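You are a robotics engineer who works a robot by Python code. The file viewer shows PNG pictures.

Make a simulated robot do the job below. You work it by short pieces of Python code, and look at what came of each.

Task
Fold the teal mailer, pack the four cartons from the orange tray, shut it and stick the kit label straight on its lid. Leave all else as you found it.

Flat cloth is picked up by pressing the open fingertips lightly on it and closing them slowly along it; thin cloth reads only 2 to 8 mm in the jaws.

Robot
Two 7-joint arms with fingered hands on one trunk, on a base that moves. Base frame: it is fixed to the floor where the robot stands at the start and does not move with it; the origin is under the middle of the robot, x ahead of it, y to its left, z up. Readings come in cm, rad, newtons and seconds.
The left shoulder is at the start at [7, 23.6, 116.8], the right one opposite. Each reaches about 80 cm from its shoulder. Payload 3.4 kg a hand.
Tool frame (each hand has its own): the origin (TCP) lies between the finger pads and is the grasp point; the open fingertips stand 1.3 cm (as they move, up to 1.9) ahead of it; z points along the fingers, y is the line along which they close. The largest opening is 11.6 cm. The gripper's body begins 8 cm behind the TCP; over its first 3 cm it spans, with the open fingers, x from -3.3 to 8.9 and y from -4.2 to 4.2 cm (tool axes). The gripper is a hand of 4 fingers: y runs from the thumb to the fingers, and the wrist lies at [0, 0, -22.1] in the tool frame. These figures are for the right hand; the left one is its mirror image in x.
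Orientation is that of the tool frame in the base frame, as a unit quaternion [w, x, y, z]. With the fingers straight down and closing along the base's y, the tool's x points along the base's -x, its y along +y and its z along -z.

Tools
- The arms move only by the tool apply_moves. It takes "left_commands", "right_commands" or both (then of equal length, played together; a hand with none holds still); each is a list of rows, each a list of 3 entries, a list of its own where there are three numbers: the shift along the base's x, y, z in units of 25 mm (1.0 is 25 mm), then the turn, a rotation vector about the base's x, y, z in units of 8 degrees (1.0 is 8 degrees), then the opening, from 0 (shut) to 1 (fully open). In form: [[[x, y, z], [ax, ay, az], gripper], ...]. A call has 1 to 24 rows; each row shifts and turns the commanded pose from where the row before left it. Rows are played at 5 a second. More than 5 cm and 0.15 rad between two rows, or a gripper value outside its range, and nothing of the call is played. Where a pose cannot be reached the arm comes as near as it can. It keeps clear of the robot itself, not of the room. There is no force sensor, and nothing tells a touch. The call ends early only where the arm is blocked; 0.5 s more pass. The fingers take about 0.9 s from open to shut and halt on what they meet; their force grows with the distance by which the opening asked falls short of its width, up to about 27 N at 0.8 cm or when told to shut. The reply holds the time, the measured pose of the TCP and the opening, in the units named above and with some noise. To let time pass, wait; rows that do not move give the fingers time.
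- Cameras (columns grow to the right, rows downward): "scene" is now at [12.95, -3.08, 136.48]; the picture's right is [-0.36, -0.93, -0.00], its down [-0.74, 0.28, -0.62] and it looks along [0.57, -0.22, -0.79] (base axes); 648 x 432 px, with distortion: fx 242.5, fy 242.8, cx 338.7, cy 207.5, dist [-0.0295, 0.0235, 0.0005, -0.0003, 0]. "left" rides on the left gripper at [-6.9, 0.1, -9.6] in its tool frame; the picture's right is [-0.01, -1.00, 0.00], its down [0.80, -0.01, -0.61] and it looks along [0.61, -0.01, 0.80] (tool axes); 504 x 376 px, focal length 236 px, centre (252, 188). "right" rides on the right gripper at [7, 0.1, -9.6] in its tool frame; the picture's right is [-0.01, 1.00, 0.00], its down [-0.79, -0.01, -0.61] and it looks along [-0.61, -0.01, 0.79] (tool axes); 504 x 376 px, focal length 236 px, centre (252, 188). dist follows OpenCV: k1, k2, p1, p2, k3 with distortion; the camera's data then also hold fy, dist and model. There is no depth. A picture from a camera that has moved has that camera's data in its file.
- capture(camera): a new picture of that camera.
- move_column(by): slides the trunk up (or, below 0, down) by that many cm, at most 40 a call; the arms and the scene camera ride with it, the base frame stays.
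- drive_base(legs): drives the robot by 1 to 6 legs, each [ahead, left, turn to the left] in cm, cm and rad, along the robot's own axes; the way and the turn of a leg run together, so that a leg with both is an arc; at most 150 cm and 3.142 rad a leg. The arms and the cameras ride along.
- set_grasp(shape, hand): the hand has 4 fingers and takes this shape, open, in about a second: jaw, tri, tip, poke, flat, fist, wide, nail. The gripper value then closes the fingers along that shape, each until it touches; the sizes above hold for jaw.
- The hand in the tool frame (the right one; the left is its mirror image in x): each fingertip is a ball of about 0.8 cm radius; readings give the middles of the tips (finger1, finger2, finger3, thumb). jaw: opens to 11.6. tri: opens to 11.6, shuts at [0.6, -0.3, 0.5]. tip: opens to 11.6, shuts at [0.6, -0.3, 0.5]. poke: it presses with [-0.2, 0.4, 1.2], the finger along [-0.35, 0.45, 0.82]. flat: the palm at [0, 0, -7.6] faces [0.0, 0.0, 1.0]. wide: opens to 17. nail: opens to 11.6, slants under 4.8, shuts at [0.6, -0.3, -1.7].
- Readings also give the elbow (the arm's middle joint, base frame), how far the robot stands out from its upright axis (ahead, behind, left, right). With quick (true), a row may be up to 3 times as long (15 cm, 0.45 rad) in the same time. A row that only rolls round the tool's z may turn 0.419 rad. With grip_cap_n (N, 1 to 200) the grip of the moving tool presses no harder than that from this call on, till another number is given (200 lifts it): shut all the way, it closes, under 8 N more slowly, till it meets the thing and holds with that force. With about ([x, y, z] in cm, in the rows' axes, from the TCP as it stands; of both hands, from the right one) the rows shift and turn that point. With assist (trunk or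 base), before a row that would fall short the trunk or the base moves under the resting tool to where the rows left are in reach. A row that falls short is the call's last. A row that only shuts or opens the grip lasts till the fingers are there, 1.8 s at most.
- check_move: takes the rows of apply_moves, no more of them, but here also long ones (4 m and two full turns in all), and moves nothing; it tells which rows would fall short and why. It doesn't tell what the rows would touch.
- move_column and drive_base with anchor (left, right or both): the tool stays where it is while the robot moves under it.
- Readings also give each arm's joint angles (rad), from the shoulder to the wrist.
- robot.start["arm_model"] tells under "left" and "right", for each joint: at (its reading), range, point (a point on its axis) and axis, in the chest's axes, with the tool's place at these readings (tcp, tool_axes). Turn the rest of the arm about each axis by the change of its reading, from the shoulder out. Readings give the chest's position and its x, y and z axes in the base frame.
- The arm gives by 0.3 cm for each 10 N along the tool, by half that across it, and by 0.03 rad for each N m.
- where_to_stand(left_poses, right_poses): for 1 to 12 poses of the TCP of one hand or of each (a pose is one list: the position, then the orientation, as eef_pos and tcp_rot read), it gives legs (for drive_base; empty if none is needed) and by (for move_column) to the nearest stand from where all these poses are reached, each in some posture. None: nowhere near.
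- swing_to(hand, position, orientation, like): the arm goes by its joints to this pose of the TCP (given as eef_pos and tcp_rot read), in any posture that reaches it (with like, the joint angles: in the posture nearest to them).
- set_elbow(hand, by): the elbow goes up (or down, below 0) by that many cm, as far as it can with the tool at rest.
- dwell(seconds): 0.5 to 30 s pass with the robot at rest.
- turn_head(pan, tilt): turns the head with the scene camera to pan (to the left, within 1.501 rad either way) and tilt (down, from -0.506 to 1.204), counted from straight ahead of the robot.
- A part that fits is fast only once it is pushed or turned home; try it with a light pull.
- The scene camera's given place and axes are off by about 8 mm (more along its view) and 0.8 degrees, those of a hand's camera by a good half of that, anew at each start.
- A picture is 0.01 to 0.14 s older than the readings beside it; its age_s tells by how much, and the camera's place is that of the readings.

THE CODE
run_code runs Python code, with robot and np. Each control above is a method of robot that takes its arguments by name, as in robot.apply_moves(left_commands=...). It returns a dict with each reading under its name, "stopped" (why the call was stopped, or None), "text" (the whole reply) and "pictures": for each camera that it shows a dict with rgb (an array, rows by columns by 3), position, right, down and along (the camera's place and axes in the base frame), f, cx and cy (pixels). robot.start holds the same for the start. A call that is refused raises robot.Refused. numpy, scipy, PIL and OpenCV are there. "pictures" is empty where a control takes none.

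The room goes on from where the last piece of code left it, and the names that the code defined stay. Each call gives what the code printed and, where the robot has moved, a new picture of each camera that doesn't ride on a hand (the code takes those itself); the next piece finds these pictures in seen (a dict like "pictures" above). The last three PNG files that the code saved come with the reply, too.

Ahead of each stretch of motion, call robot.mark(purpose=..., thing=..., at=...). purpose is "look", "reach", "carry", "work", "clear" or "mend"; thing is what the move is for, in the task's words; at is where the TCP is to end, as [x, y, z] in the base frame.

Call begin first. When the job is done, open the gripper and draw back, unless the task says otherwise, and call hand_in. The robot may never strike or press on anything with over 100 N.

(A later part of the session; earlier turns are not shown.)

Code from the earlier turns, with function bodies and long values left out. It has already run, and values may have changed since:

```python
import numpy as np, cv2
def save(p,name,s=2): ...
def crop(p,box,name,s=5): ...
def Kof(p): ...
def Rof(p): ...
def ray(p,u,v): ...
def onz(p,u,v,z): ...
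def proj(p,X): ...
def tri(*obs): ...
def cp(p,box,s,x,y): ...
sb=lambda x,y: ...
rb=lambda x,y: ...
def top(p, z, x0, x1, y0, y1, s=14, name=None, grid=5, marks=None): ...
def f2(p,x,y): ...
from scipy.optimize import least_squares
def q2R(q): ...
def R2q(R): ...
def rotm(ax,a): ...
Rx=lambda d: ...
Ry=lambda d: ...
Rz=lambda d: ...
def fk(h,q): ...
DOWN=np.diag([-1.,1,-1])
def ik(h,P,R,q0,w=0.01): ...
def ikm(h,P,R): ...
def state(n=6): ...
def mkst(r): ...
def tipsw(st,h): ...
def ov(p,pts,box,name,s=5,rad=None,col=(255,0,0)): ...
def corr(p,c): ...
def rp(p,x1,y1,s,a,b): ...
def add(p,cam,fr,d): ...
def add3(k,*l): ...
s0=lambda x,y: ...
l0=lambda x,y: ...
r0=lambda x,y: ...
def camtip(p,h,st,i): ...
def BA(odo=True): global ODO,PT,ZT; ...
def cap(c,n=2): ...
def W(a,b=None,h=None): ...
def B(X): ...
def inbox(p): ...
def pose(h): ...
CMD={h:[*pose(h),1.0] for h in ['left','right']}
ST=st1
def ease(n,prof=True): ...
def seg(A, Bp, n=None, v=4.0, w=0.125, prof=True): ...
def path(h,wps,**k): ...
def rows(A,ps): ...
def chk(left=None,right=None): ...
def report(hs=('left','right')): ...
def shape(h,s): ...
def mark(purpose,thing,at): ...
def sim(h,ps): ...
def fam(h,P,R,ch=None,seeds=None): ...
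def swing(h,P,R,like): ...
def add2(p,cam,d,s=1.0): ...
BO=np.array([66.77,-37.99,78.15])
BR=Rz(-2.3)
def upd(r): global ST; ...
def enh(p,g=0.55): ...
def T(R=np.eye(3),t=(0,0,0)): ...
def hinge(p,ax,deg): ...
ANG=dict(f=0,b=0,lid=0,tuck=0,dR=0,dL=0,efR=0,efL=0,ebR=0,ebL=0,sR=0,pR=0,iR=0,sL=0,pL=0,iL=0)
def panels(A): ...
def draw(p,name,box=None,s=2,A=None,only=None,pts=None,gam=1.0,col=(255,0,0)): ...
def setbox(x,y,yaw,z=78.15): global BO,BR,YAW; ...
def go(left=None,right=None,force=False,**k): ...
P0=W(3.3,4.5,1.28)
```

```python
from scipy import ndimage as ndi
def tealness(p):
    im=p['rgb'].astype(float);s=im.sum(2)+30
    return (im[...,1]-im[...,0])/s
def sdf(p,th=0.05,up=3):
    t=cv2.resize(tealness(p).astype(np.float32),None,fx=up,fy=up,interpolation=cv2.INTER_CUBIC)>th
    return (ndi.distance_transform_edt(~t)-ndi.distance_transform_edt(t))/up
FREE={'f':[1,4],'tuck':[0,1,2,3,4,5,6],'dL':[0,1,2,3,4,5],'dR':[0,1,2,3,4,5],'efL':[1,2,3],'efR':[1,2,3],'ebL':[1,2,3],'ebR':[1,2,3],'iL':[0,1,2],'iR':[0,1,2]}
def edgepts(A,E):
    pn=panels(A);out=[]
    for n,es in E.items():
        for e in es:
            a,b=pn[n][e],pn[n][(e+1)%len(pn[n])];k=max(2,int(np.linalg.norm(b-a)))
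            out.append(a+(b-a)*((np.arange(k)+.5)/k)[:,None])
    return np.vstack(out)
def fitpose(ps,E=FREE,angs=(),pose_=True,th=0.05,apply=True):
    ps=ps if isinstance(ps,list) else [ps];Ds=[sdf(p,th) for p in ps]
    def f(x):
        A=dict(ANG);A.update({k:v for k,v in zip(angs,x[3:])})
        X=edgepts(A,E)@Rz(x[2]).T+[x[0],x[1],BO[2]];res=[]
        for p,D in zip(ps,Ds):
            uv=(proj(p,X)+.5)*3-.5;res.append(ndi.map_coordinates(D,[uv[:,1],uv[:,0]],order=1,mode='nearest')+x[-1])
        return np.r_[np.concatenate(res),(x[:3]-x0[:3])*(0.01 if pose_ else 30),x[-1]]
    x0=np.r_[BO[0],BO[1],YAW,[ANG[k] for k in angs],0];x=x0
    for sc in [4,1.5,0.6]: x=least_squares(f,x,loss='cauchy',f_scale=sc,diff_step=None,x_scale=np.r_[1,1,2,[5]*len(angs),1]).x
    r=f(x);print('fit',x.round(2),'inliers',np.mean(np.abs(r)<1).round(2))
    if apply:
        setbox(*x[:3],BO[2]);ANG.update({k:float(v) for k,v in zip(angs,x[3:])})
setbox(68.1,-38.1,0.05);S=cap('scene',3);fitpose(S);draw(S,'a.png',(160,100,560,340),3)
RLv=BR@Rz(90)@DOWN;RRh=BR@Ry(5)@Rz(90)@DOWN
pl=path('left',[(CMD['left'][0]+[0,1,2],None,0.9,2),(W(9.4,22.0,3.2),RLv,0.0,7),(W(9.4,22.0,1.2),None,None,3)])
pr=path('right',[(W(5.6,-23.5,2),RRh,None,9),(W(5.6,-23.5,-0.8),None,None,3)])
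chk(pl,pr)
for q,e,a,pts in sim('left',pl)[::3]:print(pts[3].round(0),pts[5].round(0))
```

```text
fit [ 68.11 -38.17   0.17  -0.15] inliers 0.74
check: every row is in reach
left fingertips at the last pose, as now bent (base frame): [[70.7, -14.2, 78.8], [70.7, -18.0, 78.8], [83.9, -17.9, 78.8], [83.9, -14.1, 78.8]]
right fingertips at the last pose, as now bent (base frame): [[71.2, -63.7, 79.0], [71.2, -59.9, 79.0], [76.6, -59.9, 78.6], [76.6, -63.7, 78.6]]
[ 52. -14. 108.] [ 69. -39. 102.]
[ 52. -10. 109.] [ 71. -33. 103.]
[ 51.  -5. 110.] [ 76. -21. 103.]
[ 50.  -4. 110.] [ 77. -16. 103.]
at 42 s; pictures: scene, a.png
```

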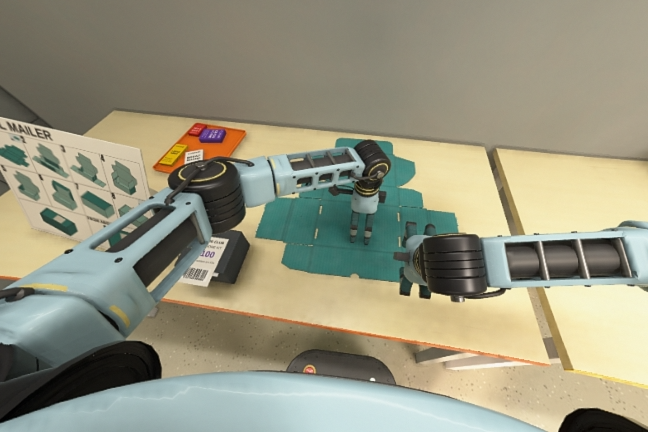

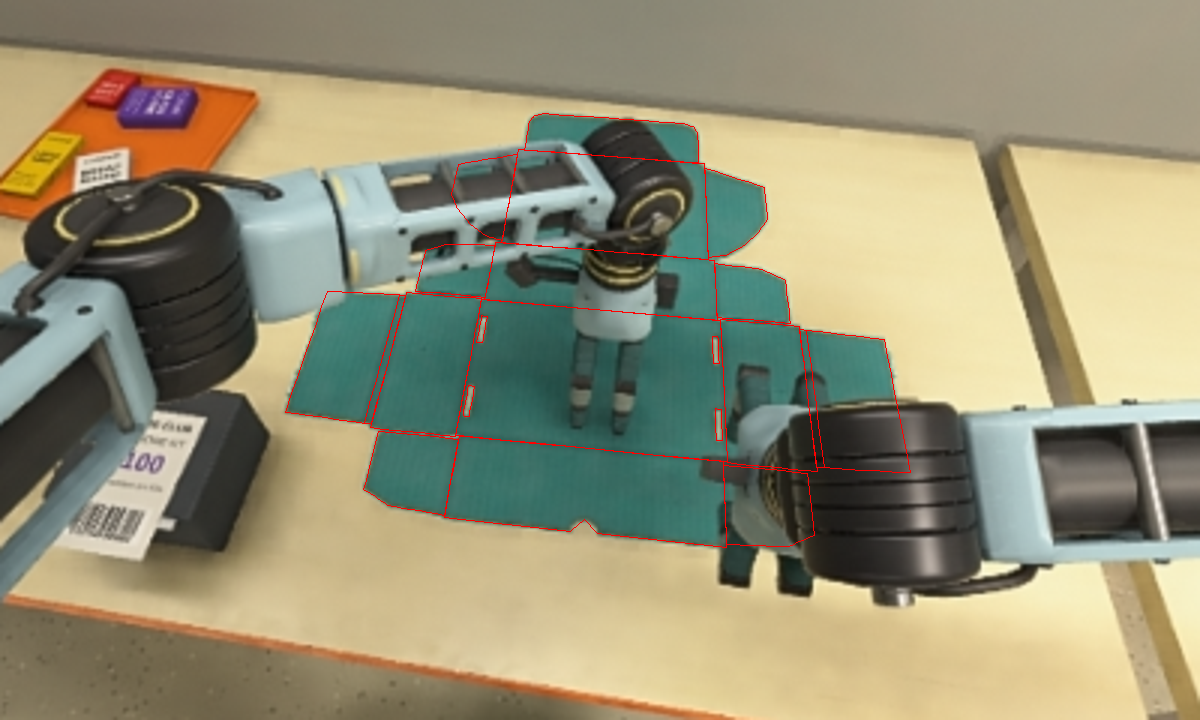

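```python
pl=path('left',[(CMD['left'][0]+[0,1,2],None,0.9,2),(W(9.4,22.0,3.2),RLv,0.03,7),(W(9.4,22.0,1.25),None,None,3)])
mark('mend','teal mailer',W(9.4,22.0,1.25))
go(pl,pr)
print(ST['left_tips'])
draw(cap('right'),'a.png');draw(cap('left'),'b.png')
```

```text
t 44.5 chest [ 19.41 -37.58 116.86]
left box [ 9.33 22.21  1.32] err [-0.07  0.21  0.07] [-0.  -0.  -0.1] w 0.4 q [ 1.25  0.5  -1.52  1.02 -1.76  1.34  0.54] elb [ 51.  -4. 109.]
   tips(box) [[8.75, 24.09, 1.04], [8.62, 20.29, 1.03], [10.02, 20.33, 1.05], [10.31, 24.02, 0.91]]
right box [  5.79 -23.47  -0.66] err [0.19 0.03 0.14] [ 0.2 -0.4  0.3] w 4.08 q [ 1.29  0.59 -1.67  1.1  -1.63  1.31  0.52] elb [ 49. -74. 110.]
   tips(box) [[3.22, -25.44, 1.02], [3.18, -21.61, 1.02], [8.5, -21.57, 0.75], [8.51, -25.37, 0.79]]
[[-1.88  0.58  0.28]
 [ 1.92  0.7   0.29]
 [ 1.88 -0.7   0.27]
 [-1.82 -0.98  0.41]]
at 44 s; pictures: scene, a.png, b.png
```

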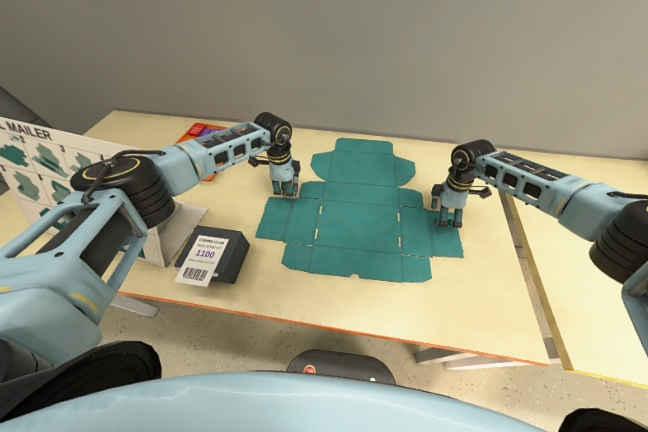

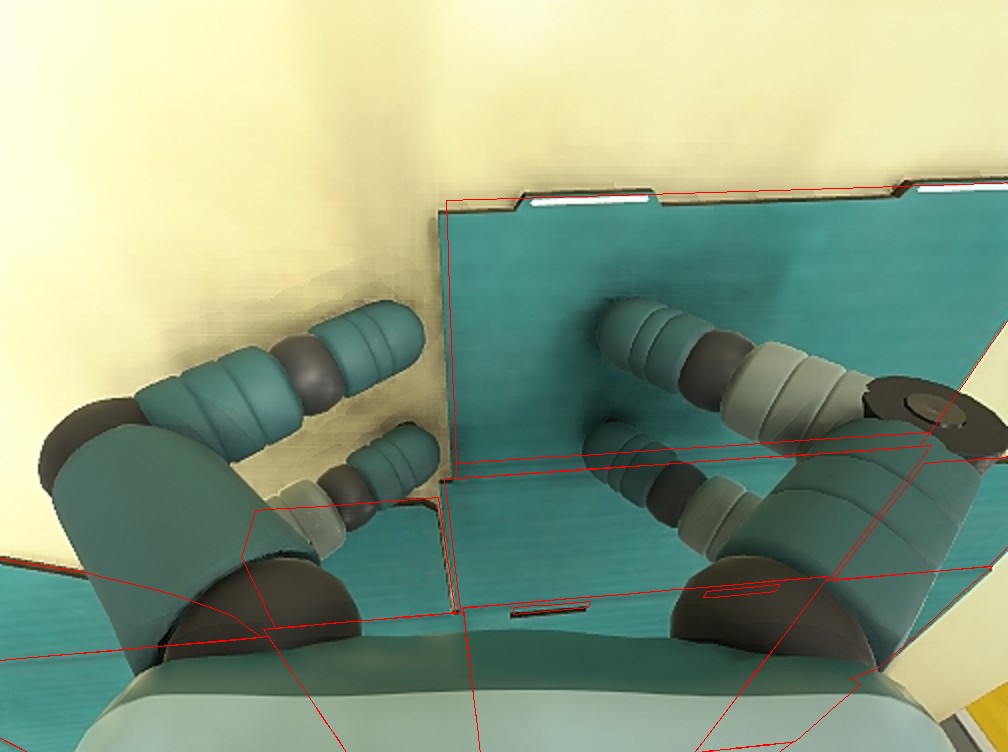

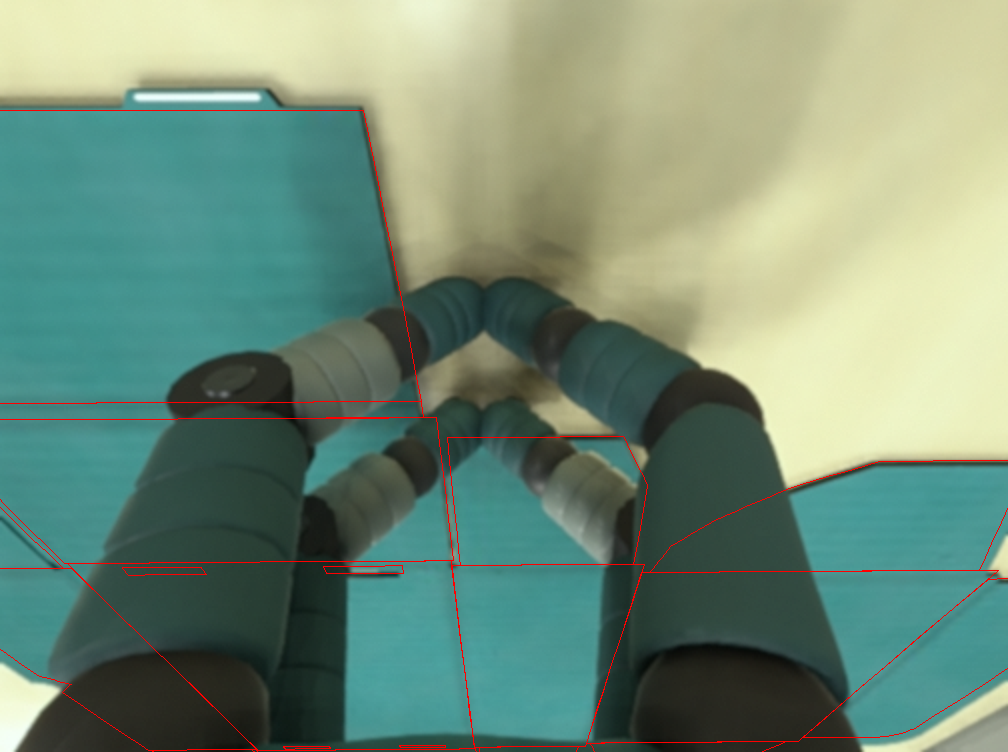

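```python
RLv=BR@Rz(90)@DOWN;RRh=BR@Ry(9)@Rz(90)@DOWN
l1=(W(8.75,21.2,1.05),RLv,None,3);r1=(W(4.85,-23.5,-0.5),RRh,None,3)
setbox(62.2,-43.5,-2.2)
RLv=BR@Rz(90)@DOWN;RRh=BR@Ry(9)@Rz(90)@DOWN
l2=(W(8.75,21.2,1.05),RLv,None,8);r2=(W(4.85,-23.5,-0.5),RRh,None,8)
mark('carry','teal mailer',l2[0])
go(path('left',[l1,l2]),path('right',[r1,r2]))
S=cap('scene',3);draw(S,'c.png',(160,100,560,340),3)
draw(cap('right'),'a.png');draw(cap('left'),'b.png')
```

```text
t 47.3 chest [ 19.36 -37.56 116.86]
left box [ 8.78 21.54  1.21] err [0.05 0.34 0.16] [-0.1 -0.4  0.3] w 0.32 q [ 1.23  0.54 -1.55  1.36 -1.83  1.35  0.81] elb [ 50.  -2. 109.]
   tips(box) [[7.92, 23.38, 0.8], [8.09, 19.62, 0.92], [9.66, 19.67, 0.84], [9.78, 23.46, 0.83]]
right box [  5.04 -23.63  -0.33] err [ 0.18 -0.14  0.17] [ 0.1 -0.5  0.3] w 4.17 q [ 1.27  0.9  -1.68  1.46 -1.64  1.33  0.6 ] elb [ 44. -81. 111.]
   tips(box) [[2.59, -25.6, 1.52], [2.55, -21.77, 1.52], [7.92, -21.7, 0.81], [7.95, -25.49, 0.66]]
at 47 s; pictures: scene, c.png, a.png, b.png
```

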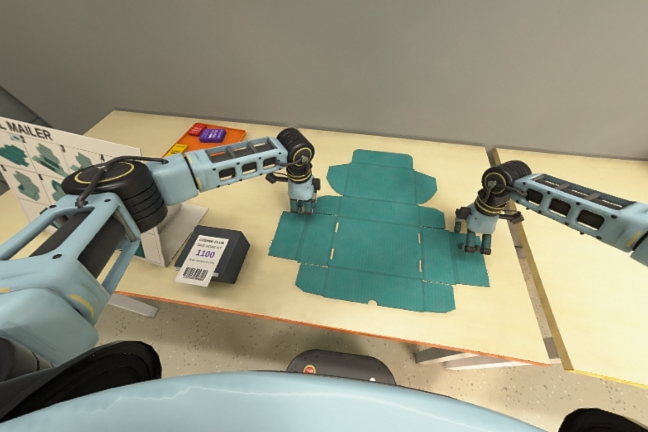

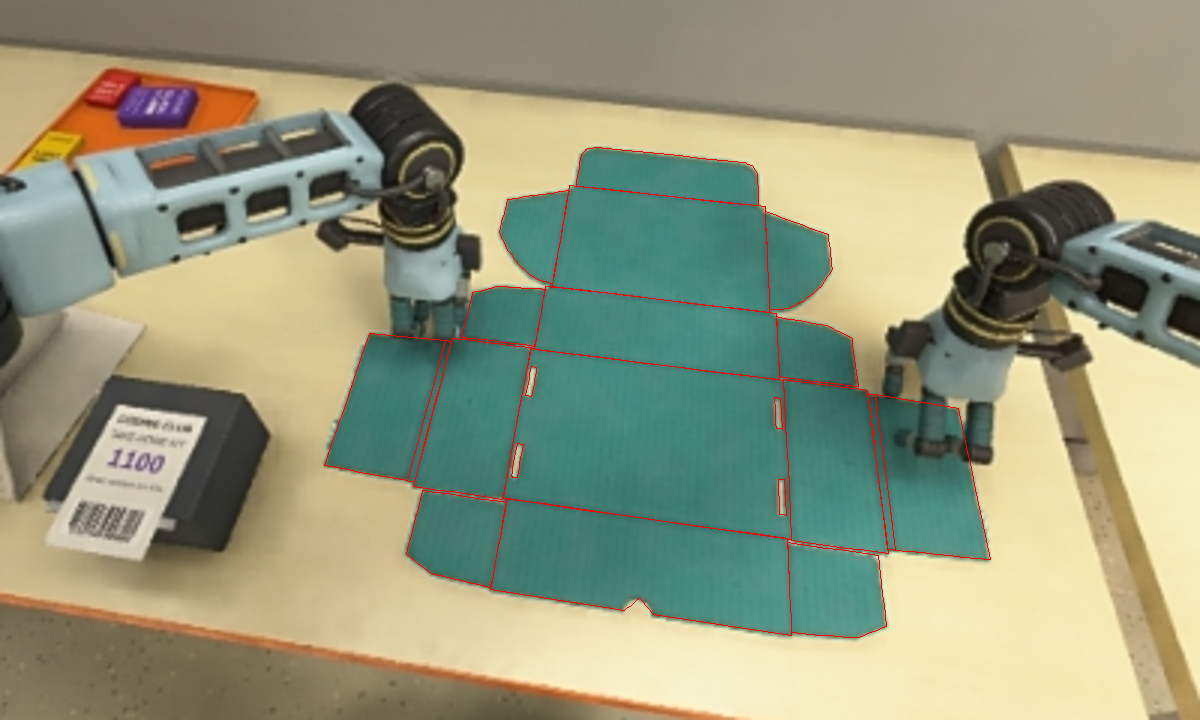

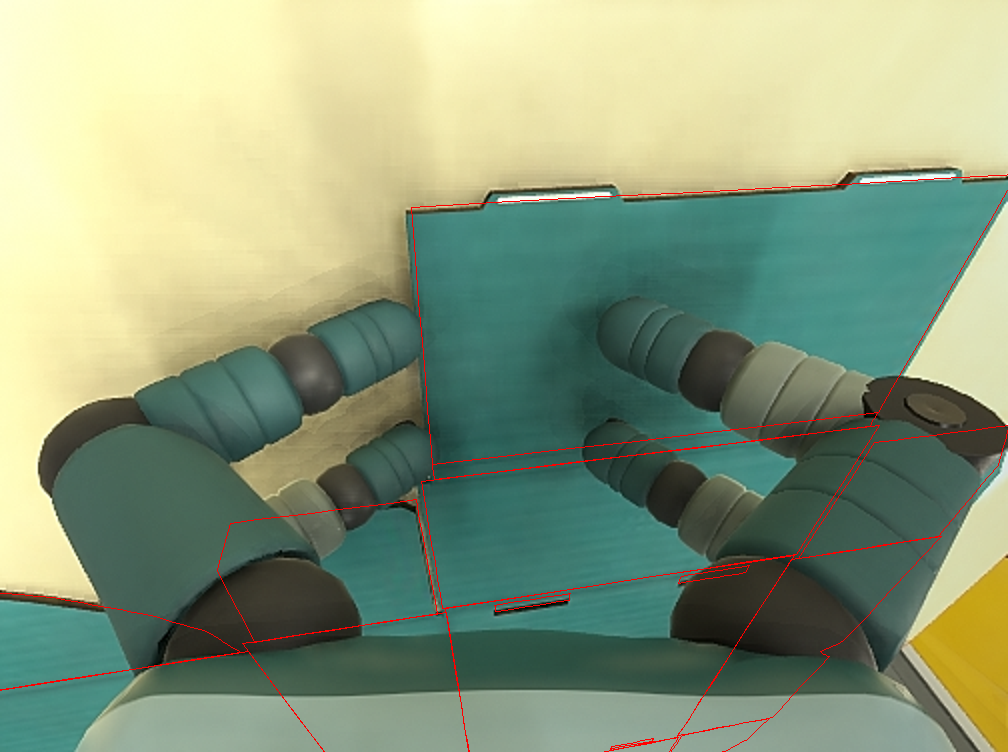

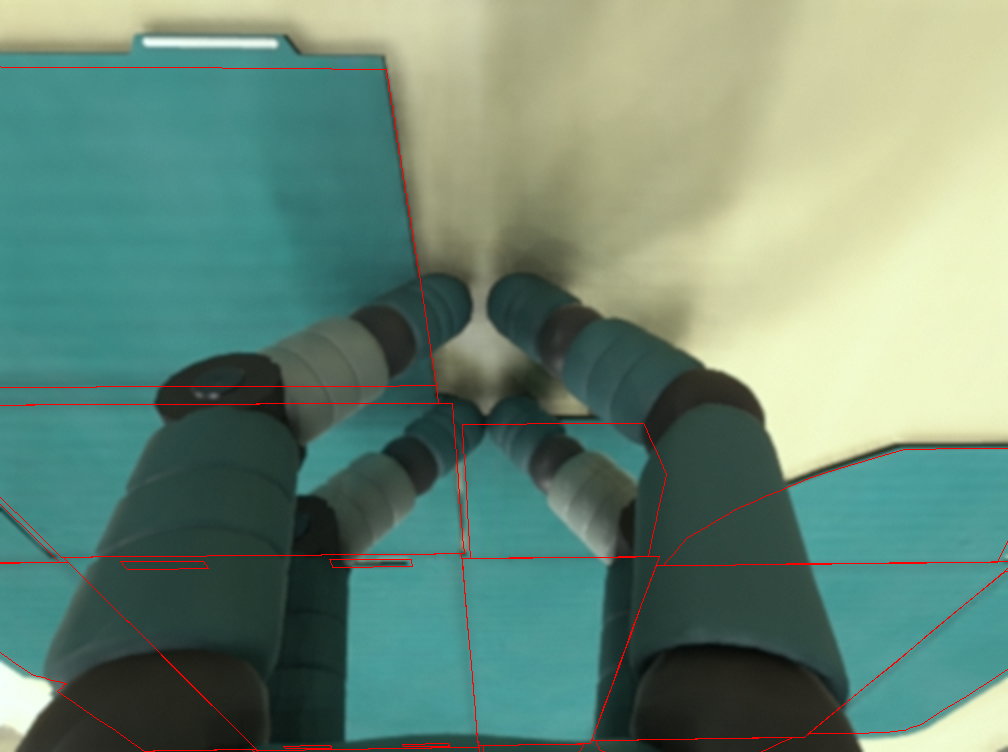

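```python
def rebase(r0,r1):
    a=np.array(r0['robot x, y, heading']);b=np.array(r1['robot x, y, heading']);Q=rotm([0,0,1],b[2]-a[2])
    for h in CMD:
        CMD[h][0]=Q@(CMD[h][0]-[a[0],a[1],0])+[b[0],b[1],0];CMD[h][1]=Q@CMD[h][1]
def drive(legs,**k):
    r0=ST['r'];r=robot.drive_base(legs=legs,**k);upd(r)
    old={h:list(CMD[h]) for h in CMD};rebase(r0,r)
    for h in CMD:
        if k.get('anchor') in (h,'both'): CMD[h]=old[h]
    print(r['stopped'],r['robot x, y, heading'],[l for l in r['text'].split('\n') if l.split(':')[0] not in robot.start and 'joints allow' not in l]);report()
print(ST['r']['robot x, y, heading'])
mark('carry','teal mailer',CMD['left'][0]+[-17,0.65,0])
drive([[-17,0.6,0]])
setbox(45.2,-42.85,-2.2);S=cap('scene',3);fitpose(S);draw(S,'c.png',(160,100,560,340),3)
top(S,78.15,25,90,-85,5,14,'a.png');
```

```text
[19.2, -37.65, -0.003]
None [2.4, -37.12, 0.001] []
left box [-8.36 21.42  1.4 ] err [-0.23  0.13  0.35] [-0.2 -0.  -0.2] w 0.39 q [ 1.23  0.54 -1.55  1.35 -1.82  1.36  0.8 ] elb [ 32.  -2. 109.]
   tips(box) [[-9.46, 23.38, 0.86], [-9.61, 19.54, 0.95], [-7.37, 19.57, 0.89], [-7.38, 23.34, 0.98]]
right box [-12.17 -23.57  -0.42] err [-0.32 -0.13  0.08] [-0.  -0.4  0.1] w 4.14 q [ 1.27  0.9  -1.68  1.45 -1.63  1.33  0.6 ] elb [ 27. -80. 111.]
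   tips(box) [[-14.6, -25.53, 1.44], [-14.65, -21.7, 1.43], [-9.37, -21.71, 0.65], [-9.24, -25.42, 0.57]]
fit [ 44.48 -43.11  -1.13   0.12] inliers 0.95
at 50 s; pictures: scene, c.png, a.png
```

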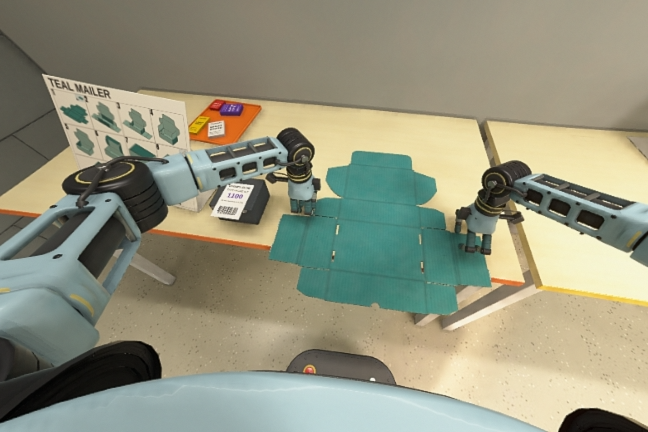

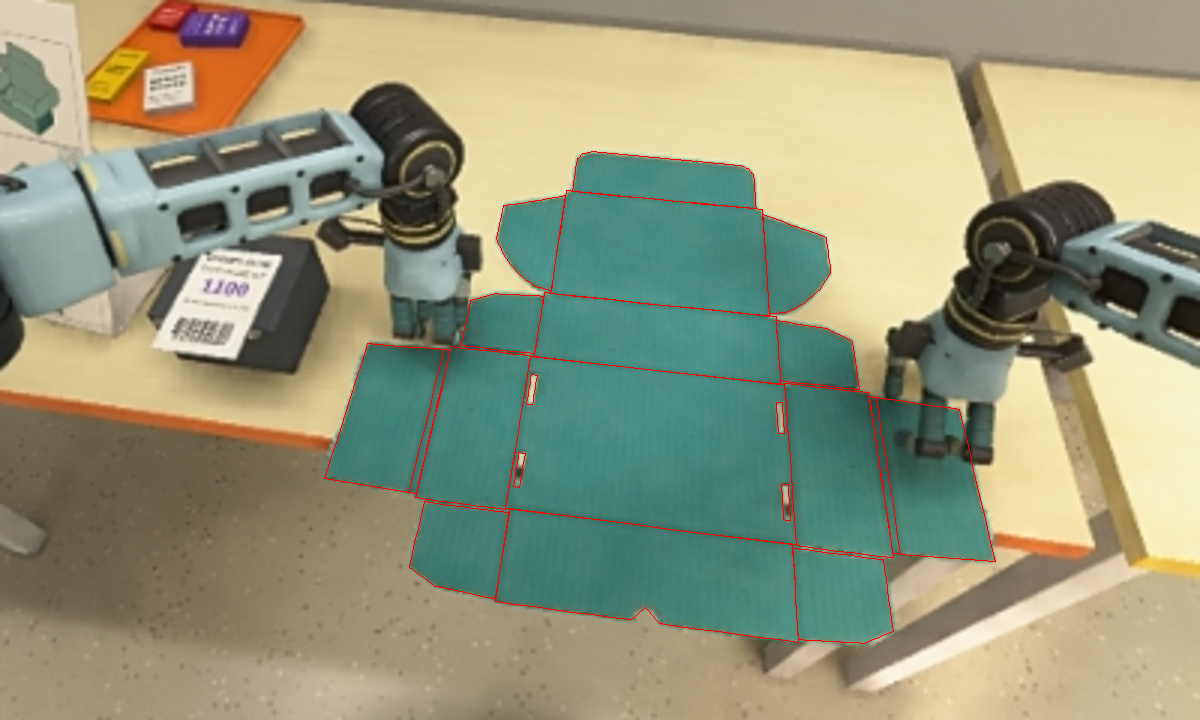

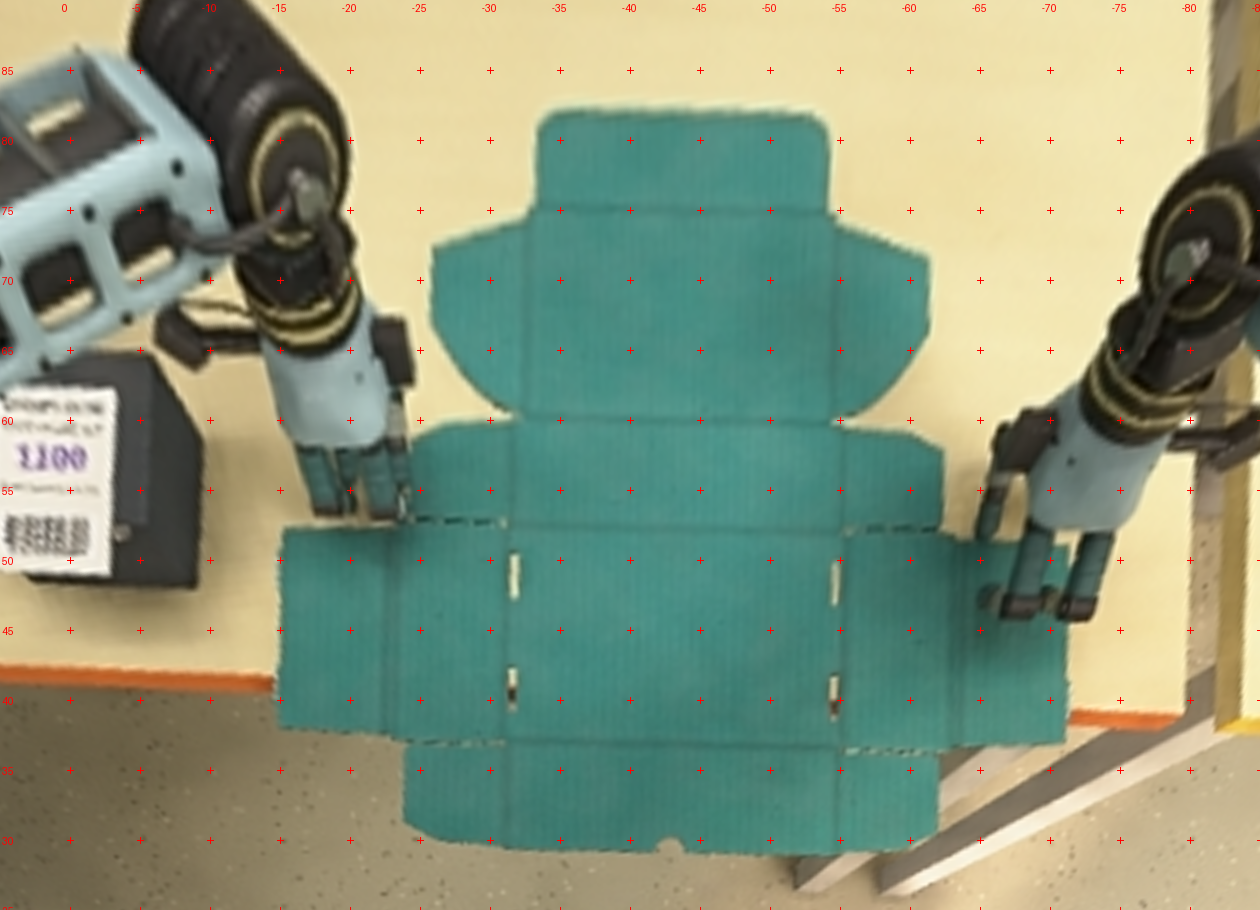

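```python
RLv=BR@Rz(90)@DOWN;RR35=BR@Ry(-35)@Rz(90)@DOWN
LOW=np.array([0,2.7,-1.5])
def fw(phi,r=5.3,b=-7,off=0.95,R=None):
    R=RR35 if R is None else R
    c,s=np.cos(np.radians(phi)),np.sin(np.radians(phi))
    return W(-7.7-r*c-off*s,b,-0.15+r*s-off*c)-R@LOW
pl=path('left',[(CMD['left'][0]+[0.3,0,2.2],None,0.1,2),(W(3.3,5,3.3),RLv,0.46,7),(W(3.3,5,1.3),None,None,3)])
pr=path('right',[(CMD['right'][0]+[0.3,0,3],None,None,2),(W(-14.5,-8,2.5),RR35,None,8),(fw(0,9.2,off=1.4),None,None,3),(fw(0,5.3,off=1.4),None,None,3)])
chk(pl,pr)
mark('reach','teal mailer front wall',pr[-1][0])
go(pl,pr)
draw(cap('right'),'a.png');draw(cap('left'),'b.png')
```

```text
check: right hand would fall short: row 8, 9, 10 (row 8: joint 4 at its end (1 is at the shoulder); short by 1.3 cm and 0.035 rad; another posture of the arm reaches the last pose; with assist the robot looks for a place from which the rows are in reach)
left fingertips at the last pose, as now bent (base frame): [[46.6, -36.3, 79.1], [46.2, -40.1, 79.1], [48.5, -40.1, 79.1], [48.6, -36.3, 79.2]]
right fingertips at the last pose, as now bent (base frame): [[31.1, -52.0, 76.7], [31.2, -48.2, 76.7], [35.5, -48.3, 79.7], [35.5, -52.1, 79.8]]
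Traceback (most recent call last):
  File "code41", line 11, in <module>
    go(pl,pr)
    ~~^^^^^^^
  File "code33", line 12, in go
    if 'every row is in reach' not in t: raise RuntimeError(t)
                                         ^^^^^^^^^^^^^^^^^^^^^
RuntimeError: right hand would fall short: row 8, 9, 10 (row 8: joint 4 at its end (1 is at the shoulder); short by 1.3 cm and 0.035 rad; another posture of the arm reaches the last pose; with assist the robot looks for a place from which the rows are in reach)
left fingertips at the last pose, as now bent (base frame): [[46.6, -36.3, 79.1], [46.2, -40.1, 79.1], [48.5, -40.1, 79.1], [48.6, -36.3, 79.2]]
right fingertips at the last pose, as now bent (base frame): [[31.1, -52.0, 76.7], [31.2, -48.2, 76.7], [35.5, -48.3, 79.7], [35.5, -52.1, 79.8]]
at 50 s; pictures: scene
```

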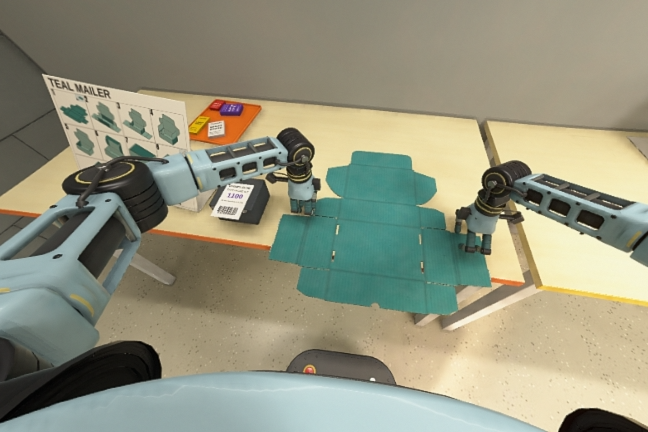

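```python
bF=-3.7
pl=path('left',[(CMD['left'][0]+[0.3,0,2.2],None,0.1,2),(W(3.3,7.8,3.3),RLv,0.46,7),(W(3.3,7.8,1.3),None,None,3)])
pr=path('right',[(CMD['right'][0]+[0.3,0,2.3],None,None,2),(W(-13.7,bF,1.7),RR35,None,9),(fw(0,9.2,bF,1.4),None,None,3),(fw(0,5.3,bF,1.4),None,None,3)])
mark('reach','teal mailer front wall',pr[-1][0])
go(pl,pr)
draw(cap('right'),'a.png');draw(cap('left'),'b.png')
```

```text
t 53.5 chest [  2.42 -36.88 116.49]
left box [3.02 7.72 1.6 ] err [-0.28 -0.08  0.3 ] [-0.2  0.   0.1] w 5.35 q [ 1.22  0.29 -1.58  1.48 -1.9   1.43  1.2 ] elb [ 35.  -8. 107.]
   tips(box) [[-0.51, 9.64, 1.27], [-0.5, 5.83, 1.3], [6.5, 5.84, 1.14], [6.56, 9.66, 1.08]]
right box [-10.14  -3.85  -1.12] err [-0.21 -0.14  0.11] [ 0.  -0.1  0.2] w 4.3 q [ 1.44  0.39 -2.38  2.33 -2.81  1.5   2.34] elb [ 35. -69. 111.]
   tips(box) [[-13.19, -5.81, -1.47], [-13.21, -1.98, -1.49], [-8.79, -1.98, 1.72], [-8.71, -5.72, 1.6]]
at 53 s; pictures: scene, a.png, b.png
```

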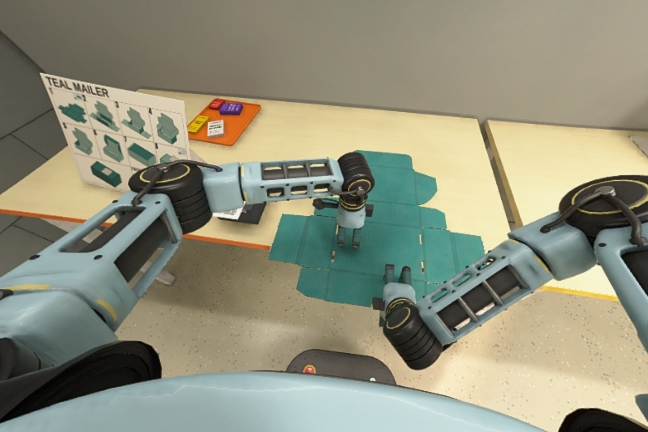

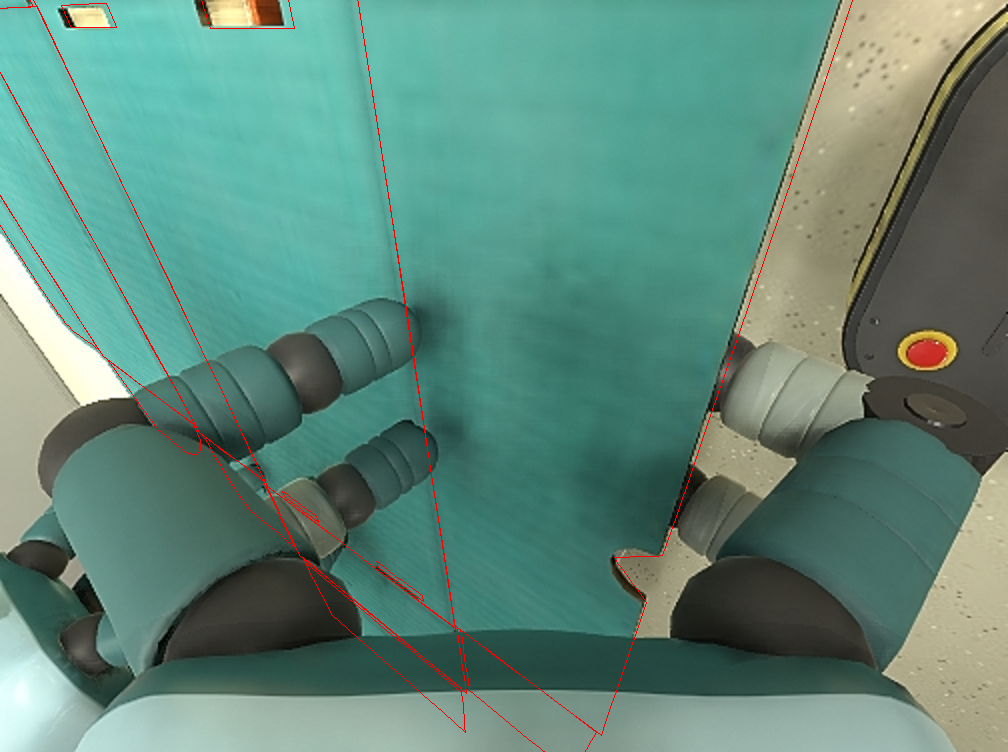

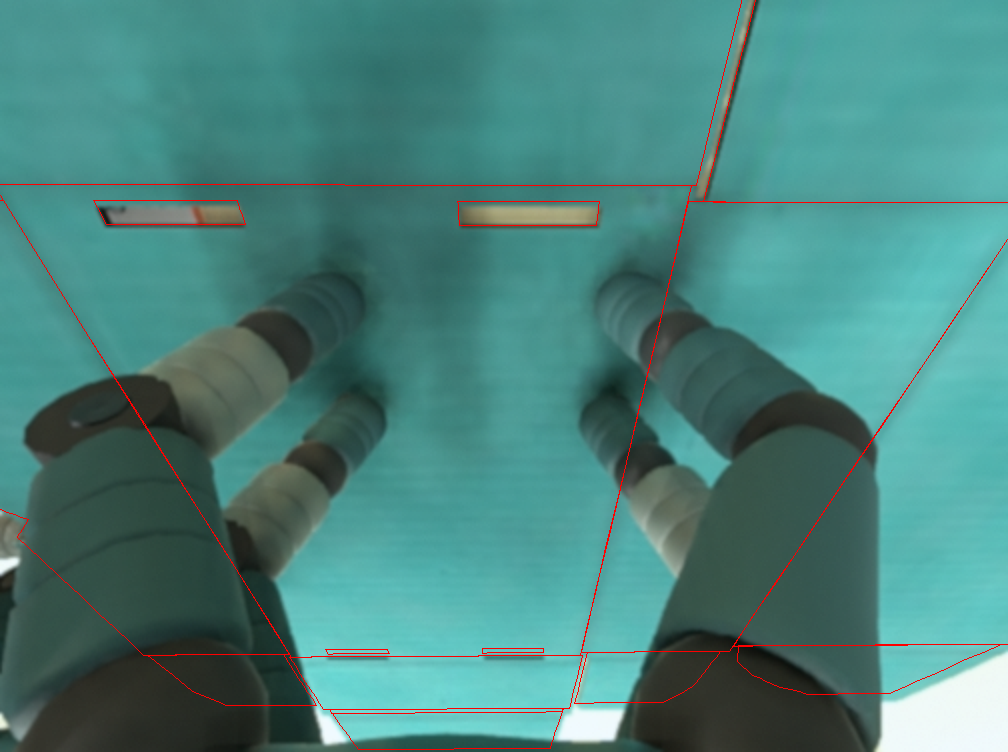

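```python
mark('work','teal mailer front wall',fw(112,5.3,bF))
go(right=[(fw(p,5.3,bF),RR35,0.37) for p in [3,10,19,29,40,51,62,73,84,94,103,109,112]])
ANG['f']=112;draw(cap('right'),'a.png');
go(right=[(fw(p,5.3,bF),RR35,0.37) for p in [106,96,84,72,65]])
ANG['f']=90;draw(cap('right'),'b.png');draw(cap('left'),'c.png')
```

```text
t 56.6 chest [  2.5  -36.95 117.14]
left box [3.08 7.77 1.67] err [-0.22 -0.03  0.37] [-0.5  0.2  0. ] w 5.45 q [ 1.21  0.29 -1.58  1.47 -1.9   1.42  1.18] elb [ 34.  -8. 108.]
   tips(box) [[-0.45, 9.65, 1.22], [-0.69, 5.8, 1.21], [6.56, 5.88, 1.21], [6.63, 9.7, 1.13]]
right box [-3.75 -3.96  5.46] err [-0.23 -0.26  0.03] [-0.1 -0.3  0.1] w 4.31 q [ 1.64  0.53 -2.25  2.35 -2.59  1.37  2.13] elb [ 34. -72. 117.]
   tips(box) [[-6.8, -5.92, 5.11], [-6.82, -2.09, 5.08], [-2.4, -2.08, 8.3], [-2.33, -5.82, 8.2]]
t 58.0 chest [  2.5  -36.9  116.92]
left box [3.   7.99 1.49] err [-0.29  0.19  0.19] [-0.3 -0.  -0.1] w 5.37 q [ 1.21  0.29 -1.59  1.47 -1.91  1.42  1.19] elb [ 34.  -8. 108.]
   tips(box) [[-0.53, 9.88, 1.04], [-0.51, 6.1, 0.98], [6.48, 6.1, 1.05], [6.55, 9.92, 0.98]]
right box [-7.93 -3.85  4.8 ] err [-0.2  -0.14  0.23] [ 0.1 -0.3  0.1] w 4.35 q [ 1.59  0.48 -2.28  2.44 -2.66  1.48  2.24] elb [ 35. -71. 116.]
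   tips(box) [[-10.97, -5.77, 4.33], [-10.99, -1.97, 4.43], [-6.58, -1.98, 7.65], [-6.51, -5.72, 7.53]]
at 58 s; pictures: scene, a.png, b.png, c.png
```

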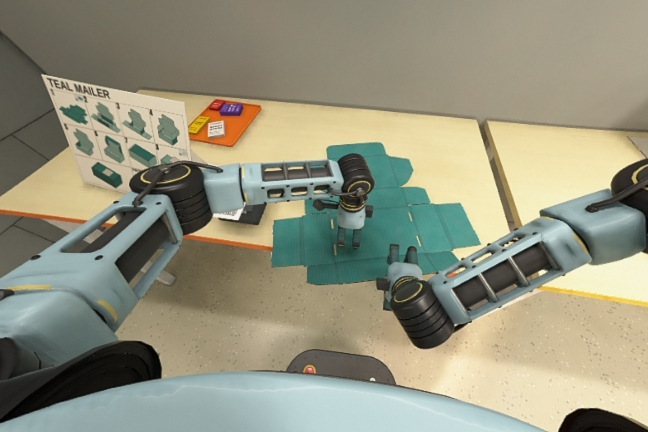

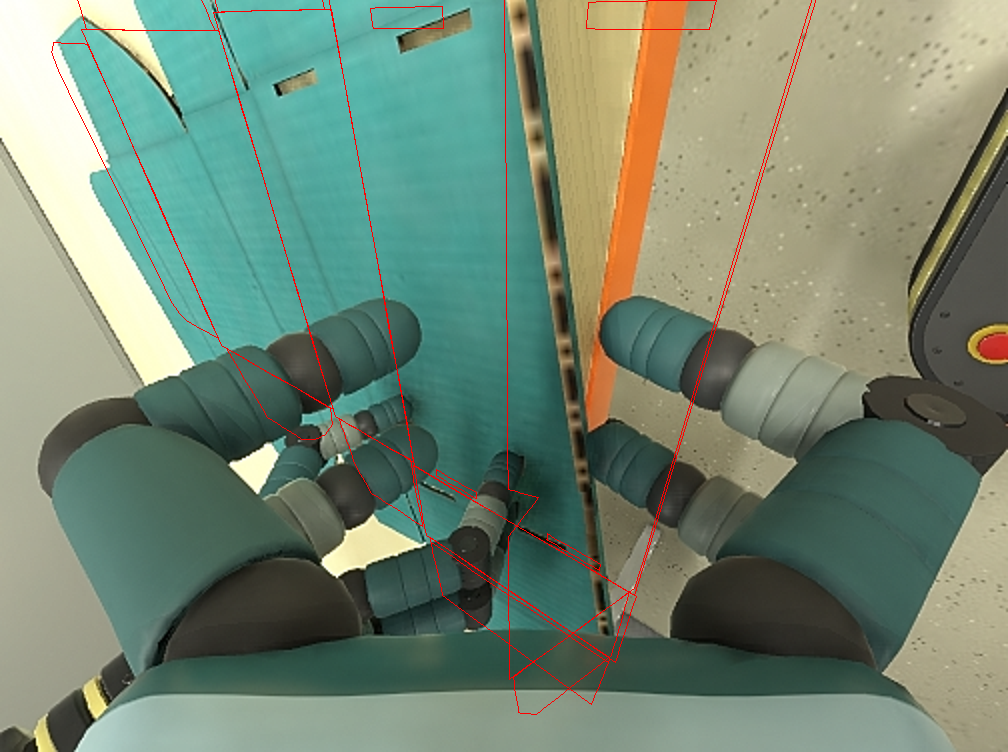

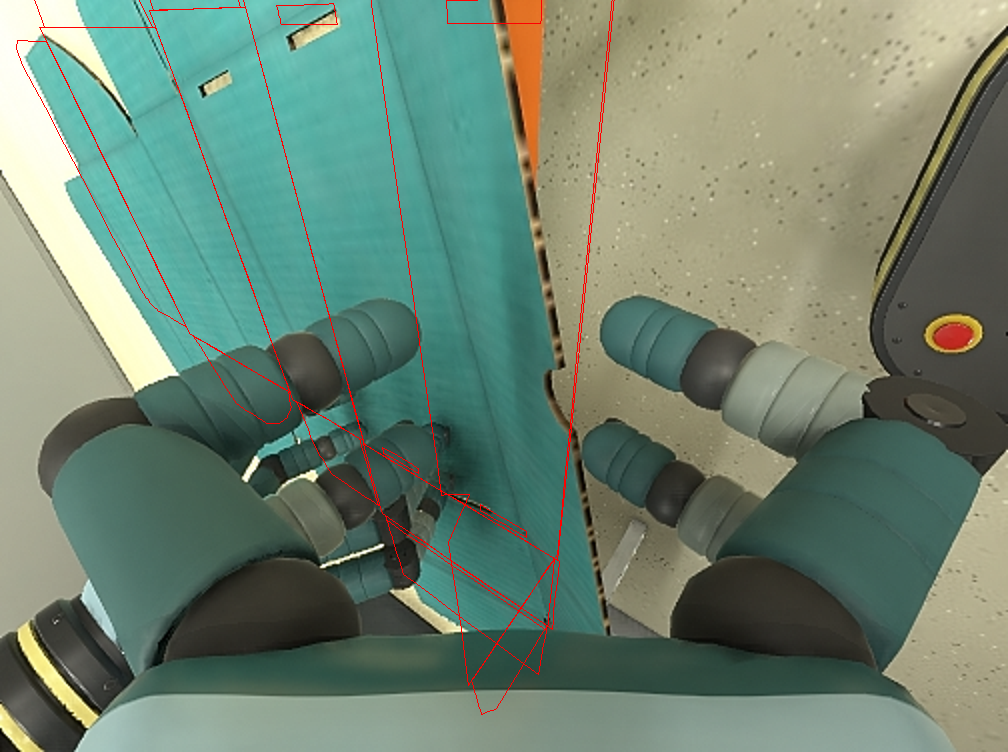

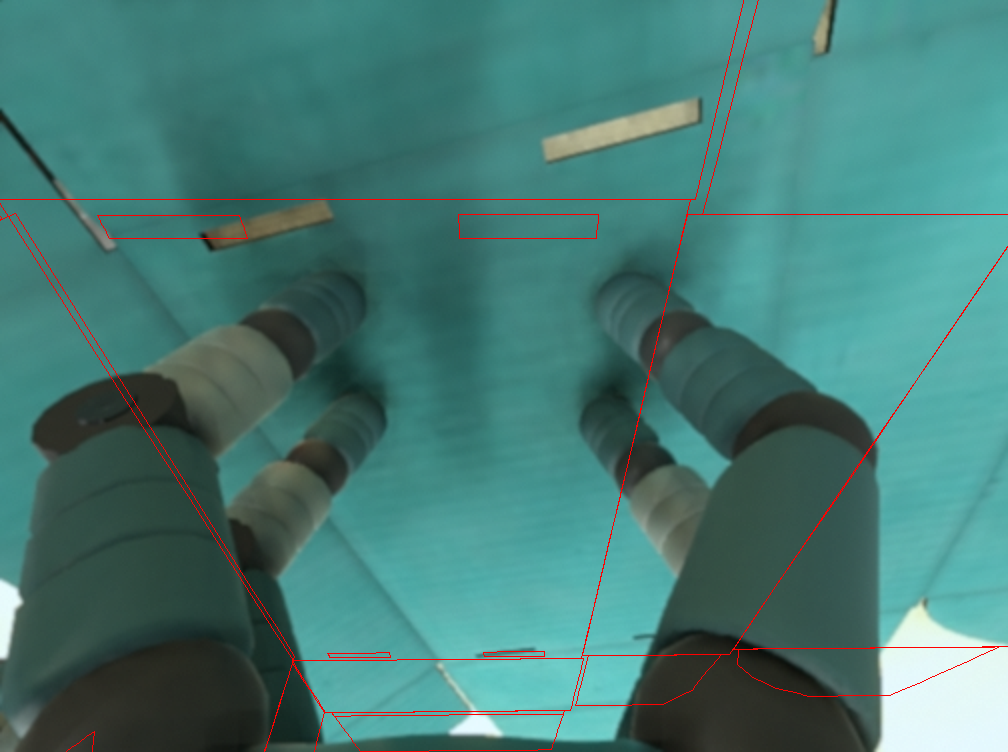

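```python
S=cap('scene',3);Rr=cap('right',3);Ll=cap('left',3)
setbox(48.2,-42.3,11);ANG['f']=45
fitpose(S,angs=['f']);draw(S,'a.png',(200,100,560,340),3);draw(Rr,'b.png');draw(Ll,'c.png');report()
```

```text
fit [ 4.929e+01 -4.216e+01  1.288e+01  2.783e+01 -3.000e-02] inliers 0.85
left box [-0.05  7.16  1.49] err [-0.29  0.19  0.19] [-0.3 -0.  -0.1] w 5.37 q [ 1.21  0.29 -1.59  1.47 -1.91  1.42  1.19] elb [ 34.  -8. 108.]
   tips(box) [[-3.02, 9.85, 1.04], [-3.92, 6.18, 0.98], [2.86, 4.49, 1.05], [3.86, 8.18, 0.98]]
right box [-13.52  -1.67   4.8 ] err [-0.2  -0.14  0.23] [ 0.1 -0.3  0.1] w 4.35 q [ 1.59  0.48 -2.28  2.44 -2.66  1.48  2.24] elb [ 35. -71. 116.]
   tips(box) [[-16.94, -2.8, 4.33], [-16.04, 0.89, 4.43], [-11.76, -0.19, 7.65], [-12.6, -3.83, 7.53]]
at 58 s; pictures: a.png, b.png, c.png
```

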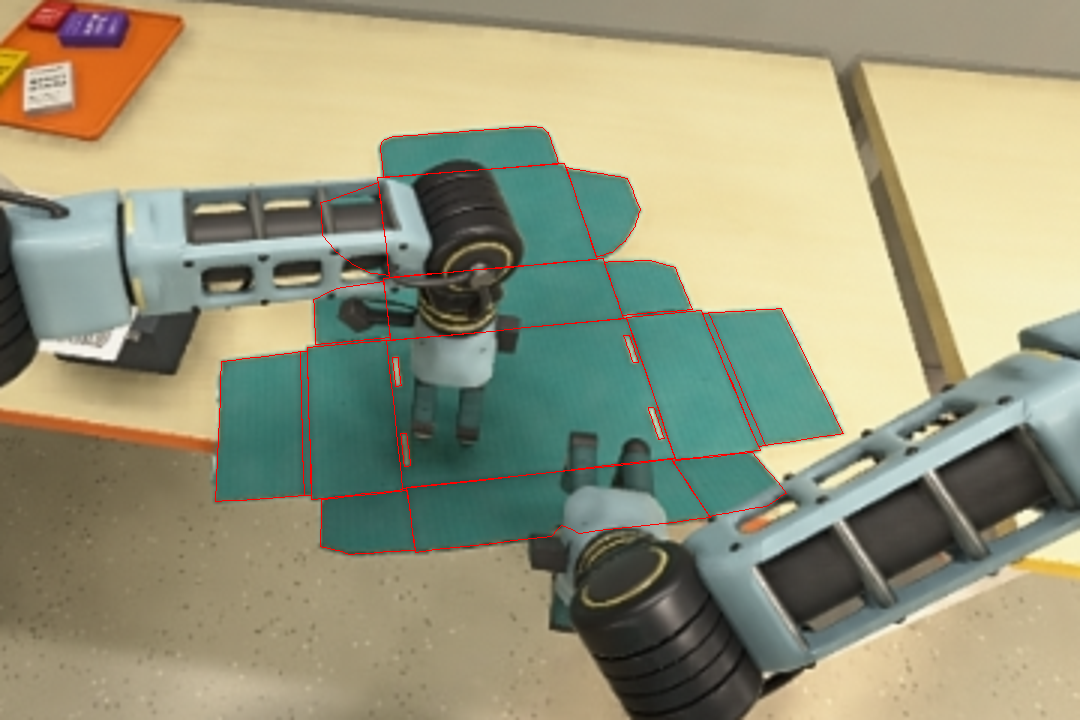

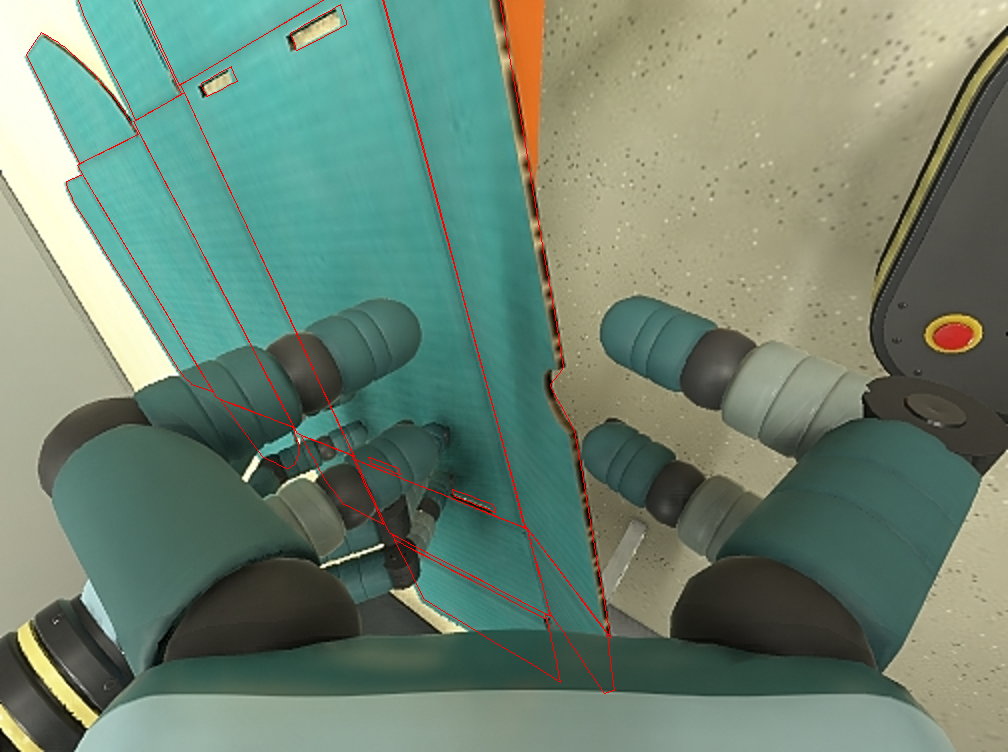

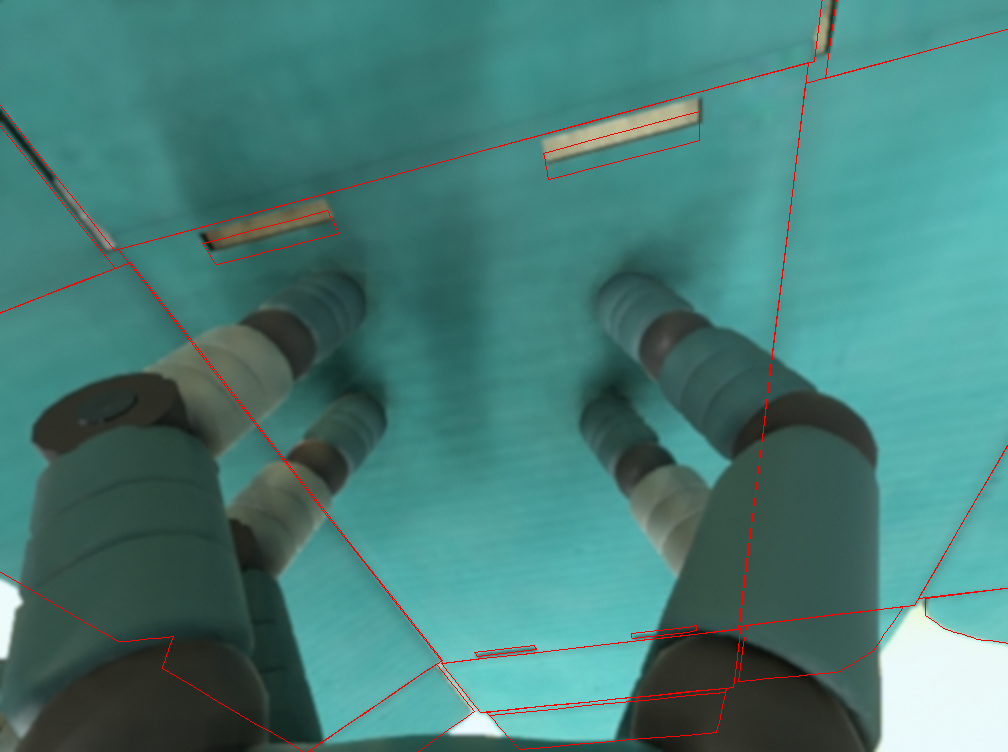

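```python
RLv=BR@Rz(90)@DOWN;RR35=BR@Ry(-35)@Rz(90)@DOWN;bF=-1.5
pl=path('left',[(CMD['left'][0]+[0,0,1.6],None,0.55,2),(W(6,7.3,2.7),RLv,1.0,4),(W(6,7.3,0.5),None,None,3)])
pr=path('right',[(fw(20,9.6,bF),RR35,None,5),(fw(20,5.6,bF),None,None,4)])
mark('mend','teal mailer front wall',pr[-1][0])
go(pl,pr)
draw(cap('right'),'a.png');draw(cap('left'),'b.png')
```

```text
t 60.4 chest [  2.16 -36.82 117.28]
left box [5.87 7.4  1.29] err [-0.15  0.06  0.79] [-0.2 -0.2 -0.3] w 11.49 q [ 1.21  0.22 -1.54  1.2  -1.88  1.39  1.22] elb [ 34. -10. 108.]
   tips(box) [[-0.78, 9.3, 0.85], [-0.93, 5.46, 0.89], [12.47, 5.45, 0.87], [12.45, 9.28, 0.84]]
right box [-10.44  -1.46   1.35] err [-0.23 -0.01  0.15] [ 0.  -0.2 -0.1] w 4.35 q [ 1.57  0.54 -2.37  2.3  -2.83  1.2   2.03] elb [ 34. -73. 115.]
   tips(box) [[-13.49, -3.37, 0.88], [-13.5, 0.43, 0.97], [-9.08, 0.41, 4.18], [-9.02, -3.33, 4.07]]
at 60 s; pictures: scene, a.png, b.png
```

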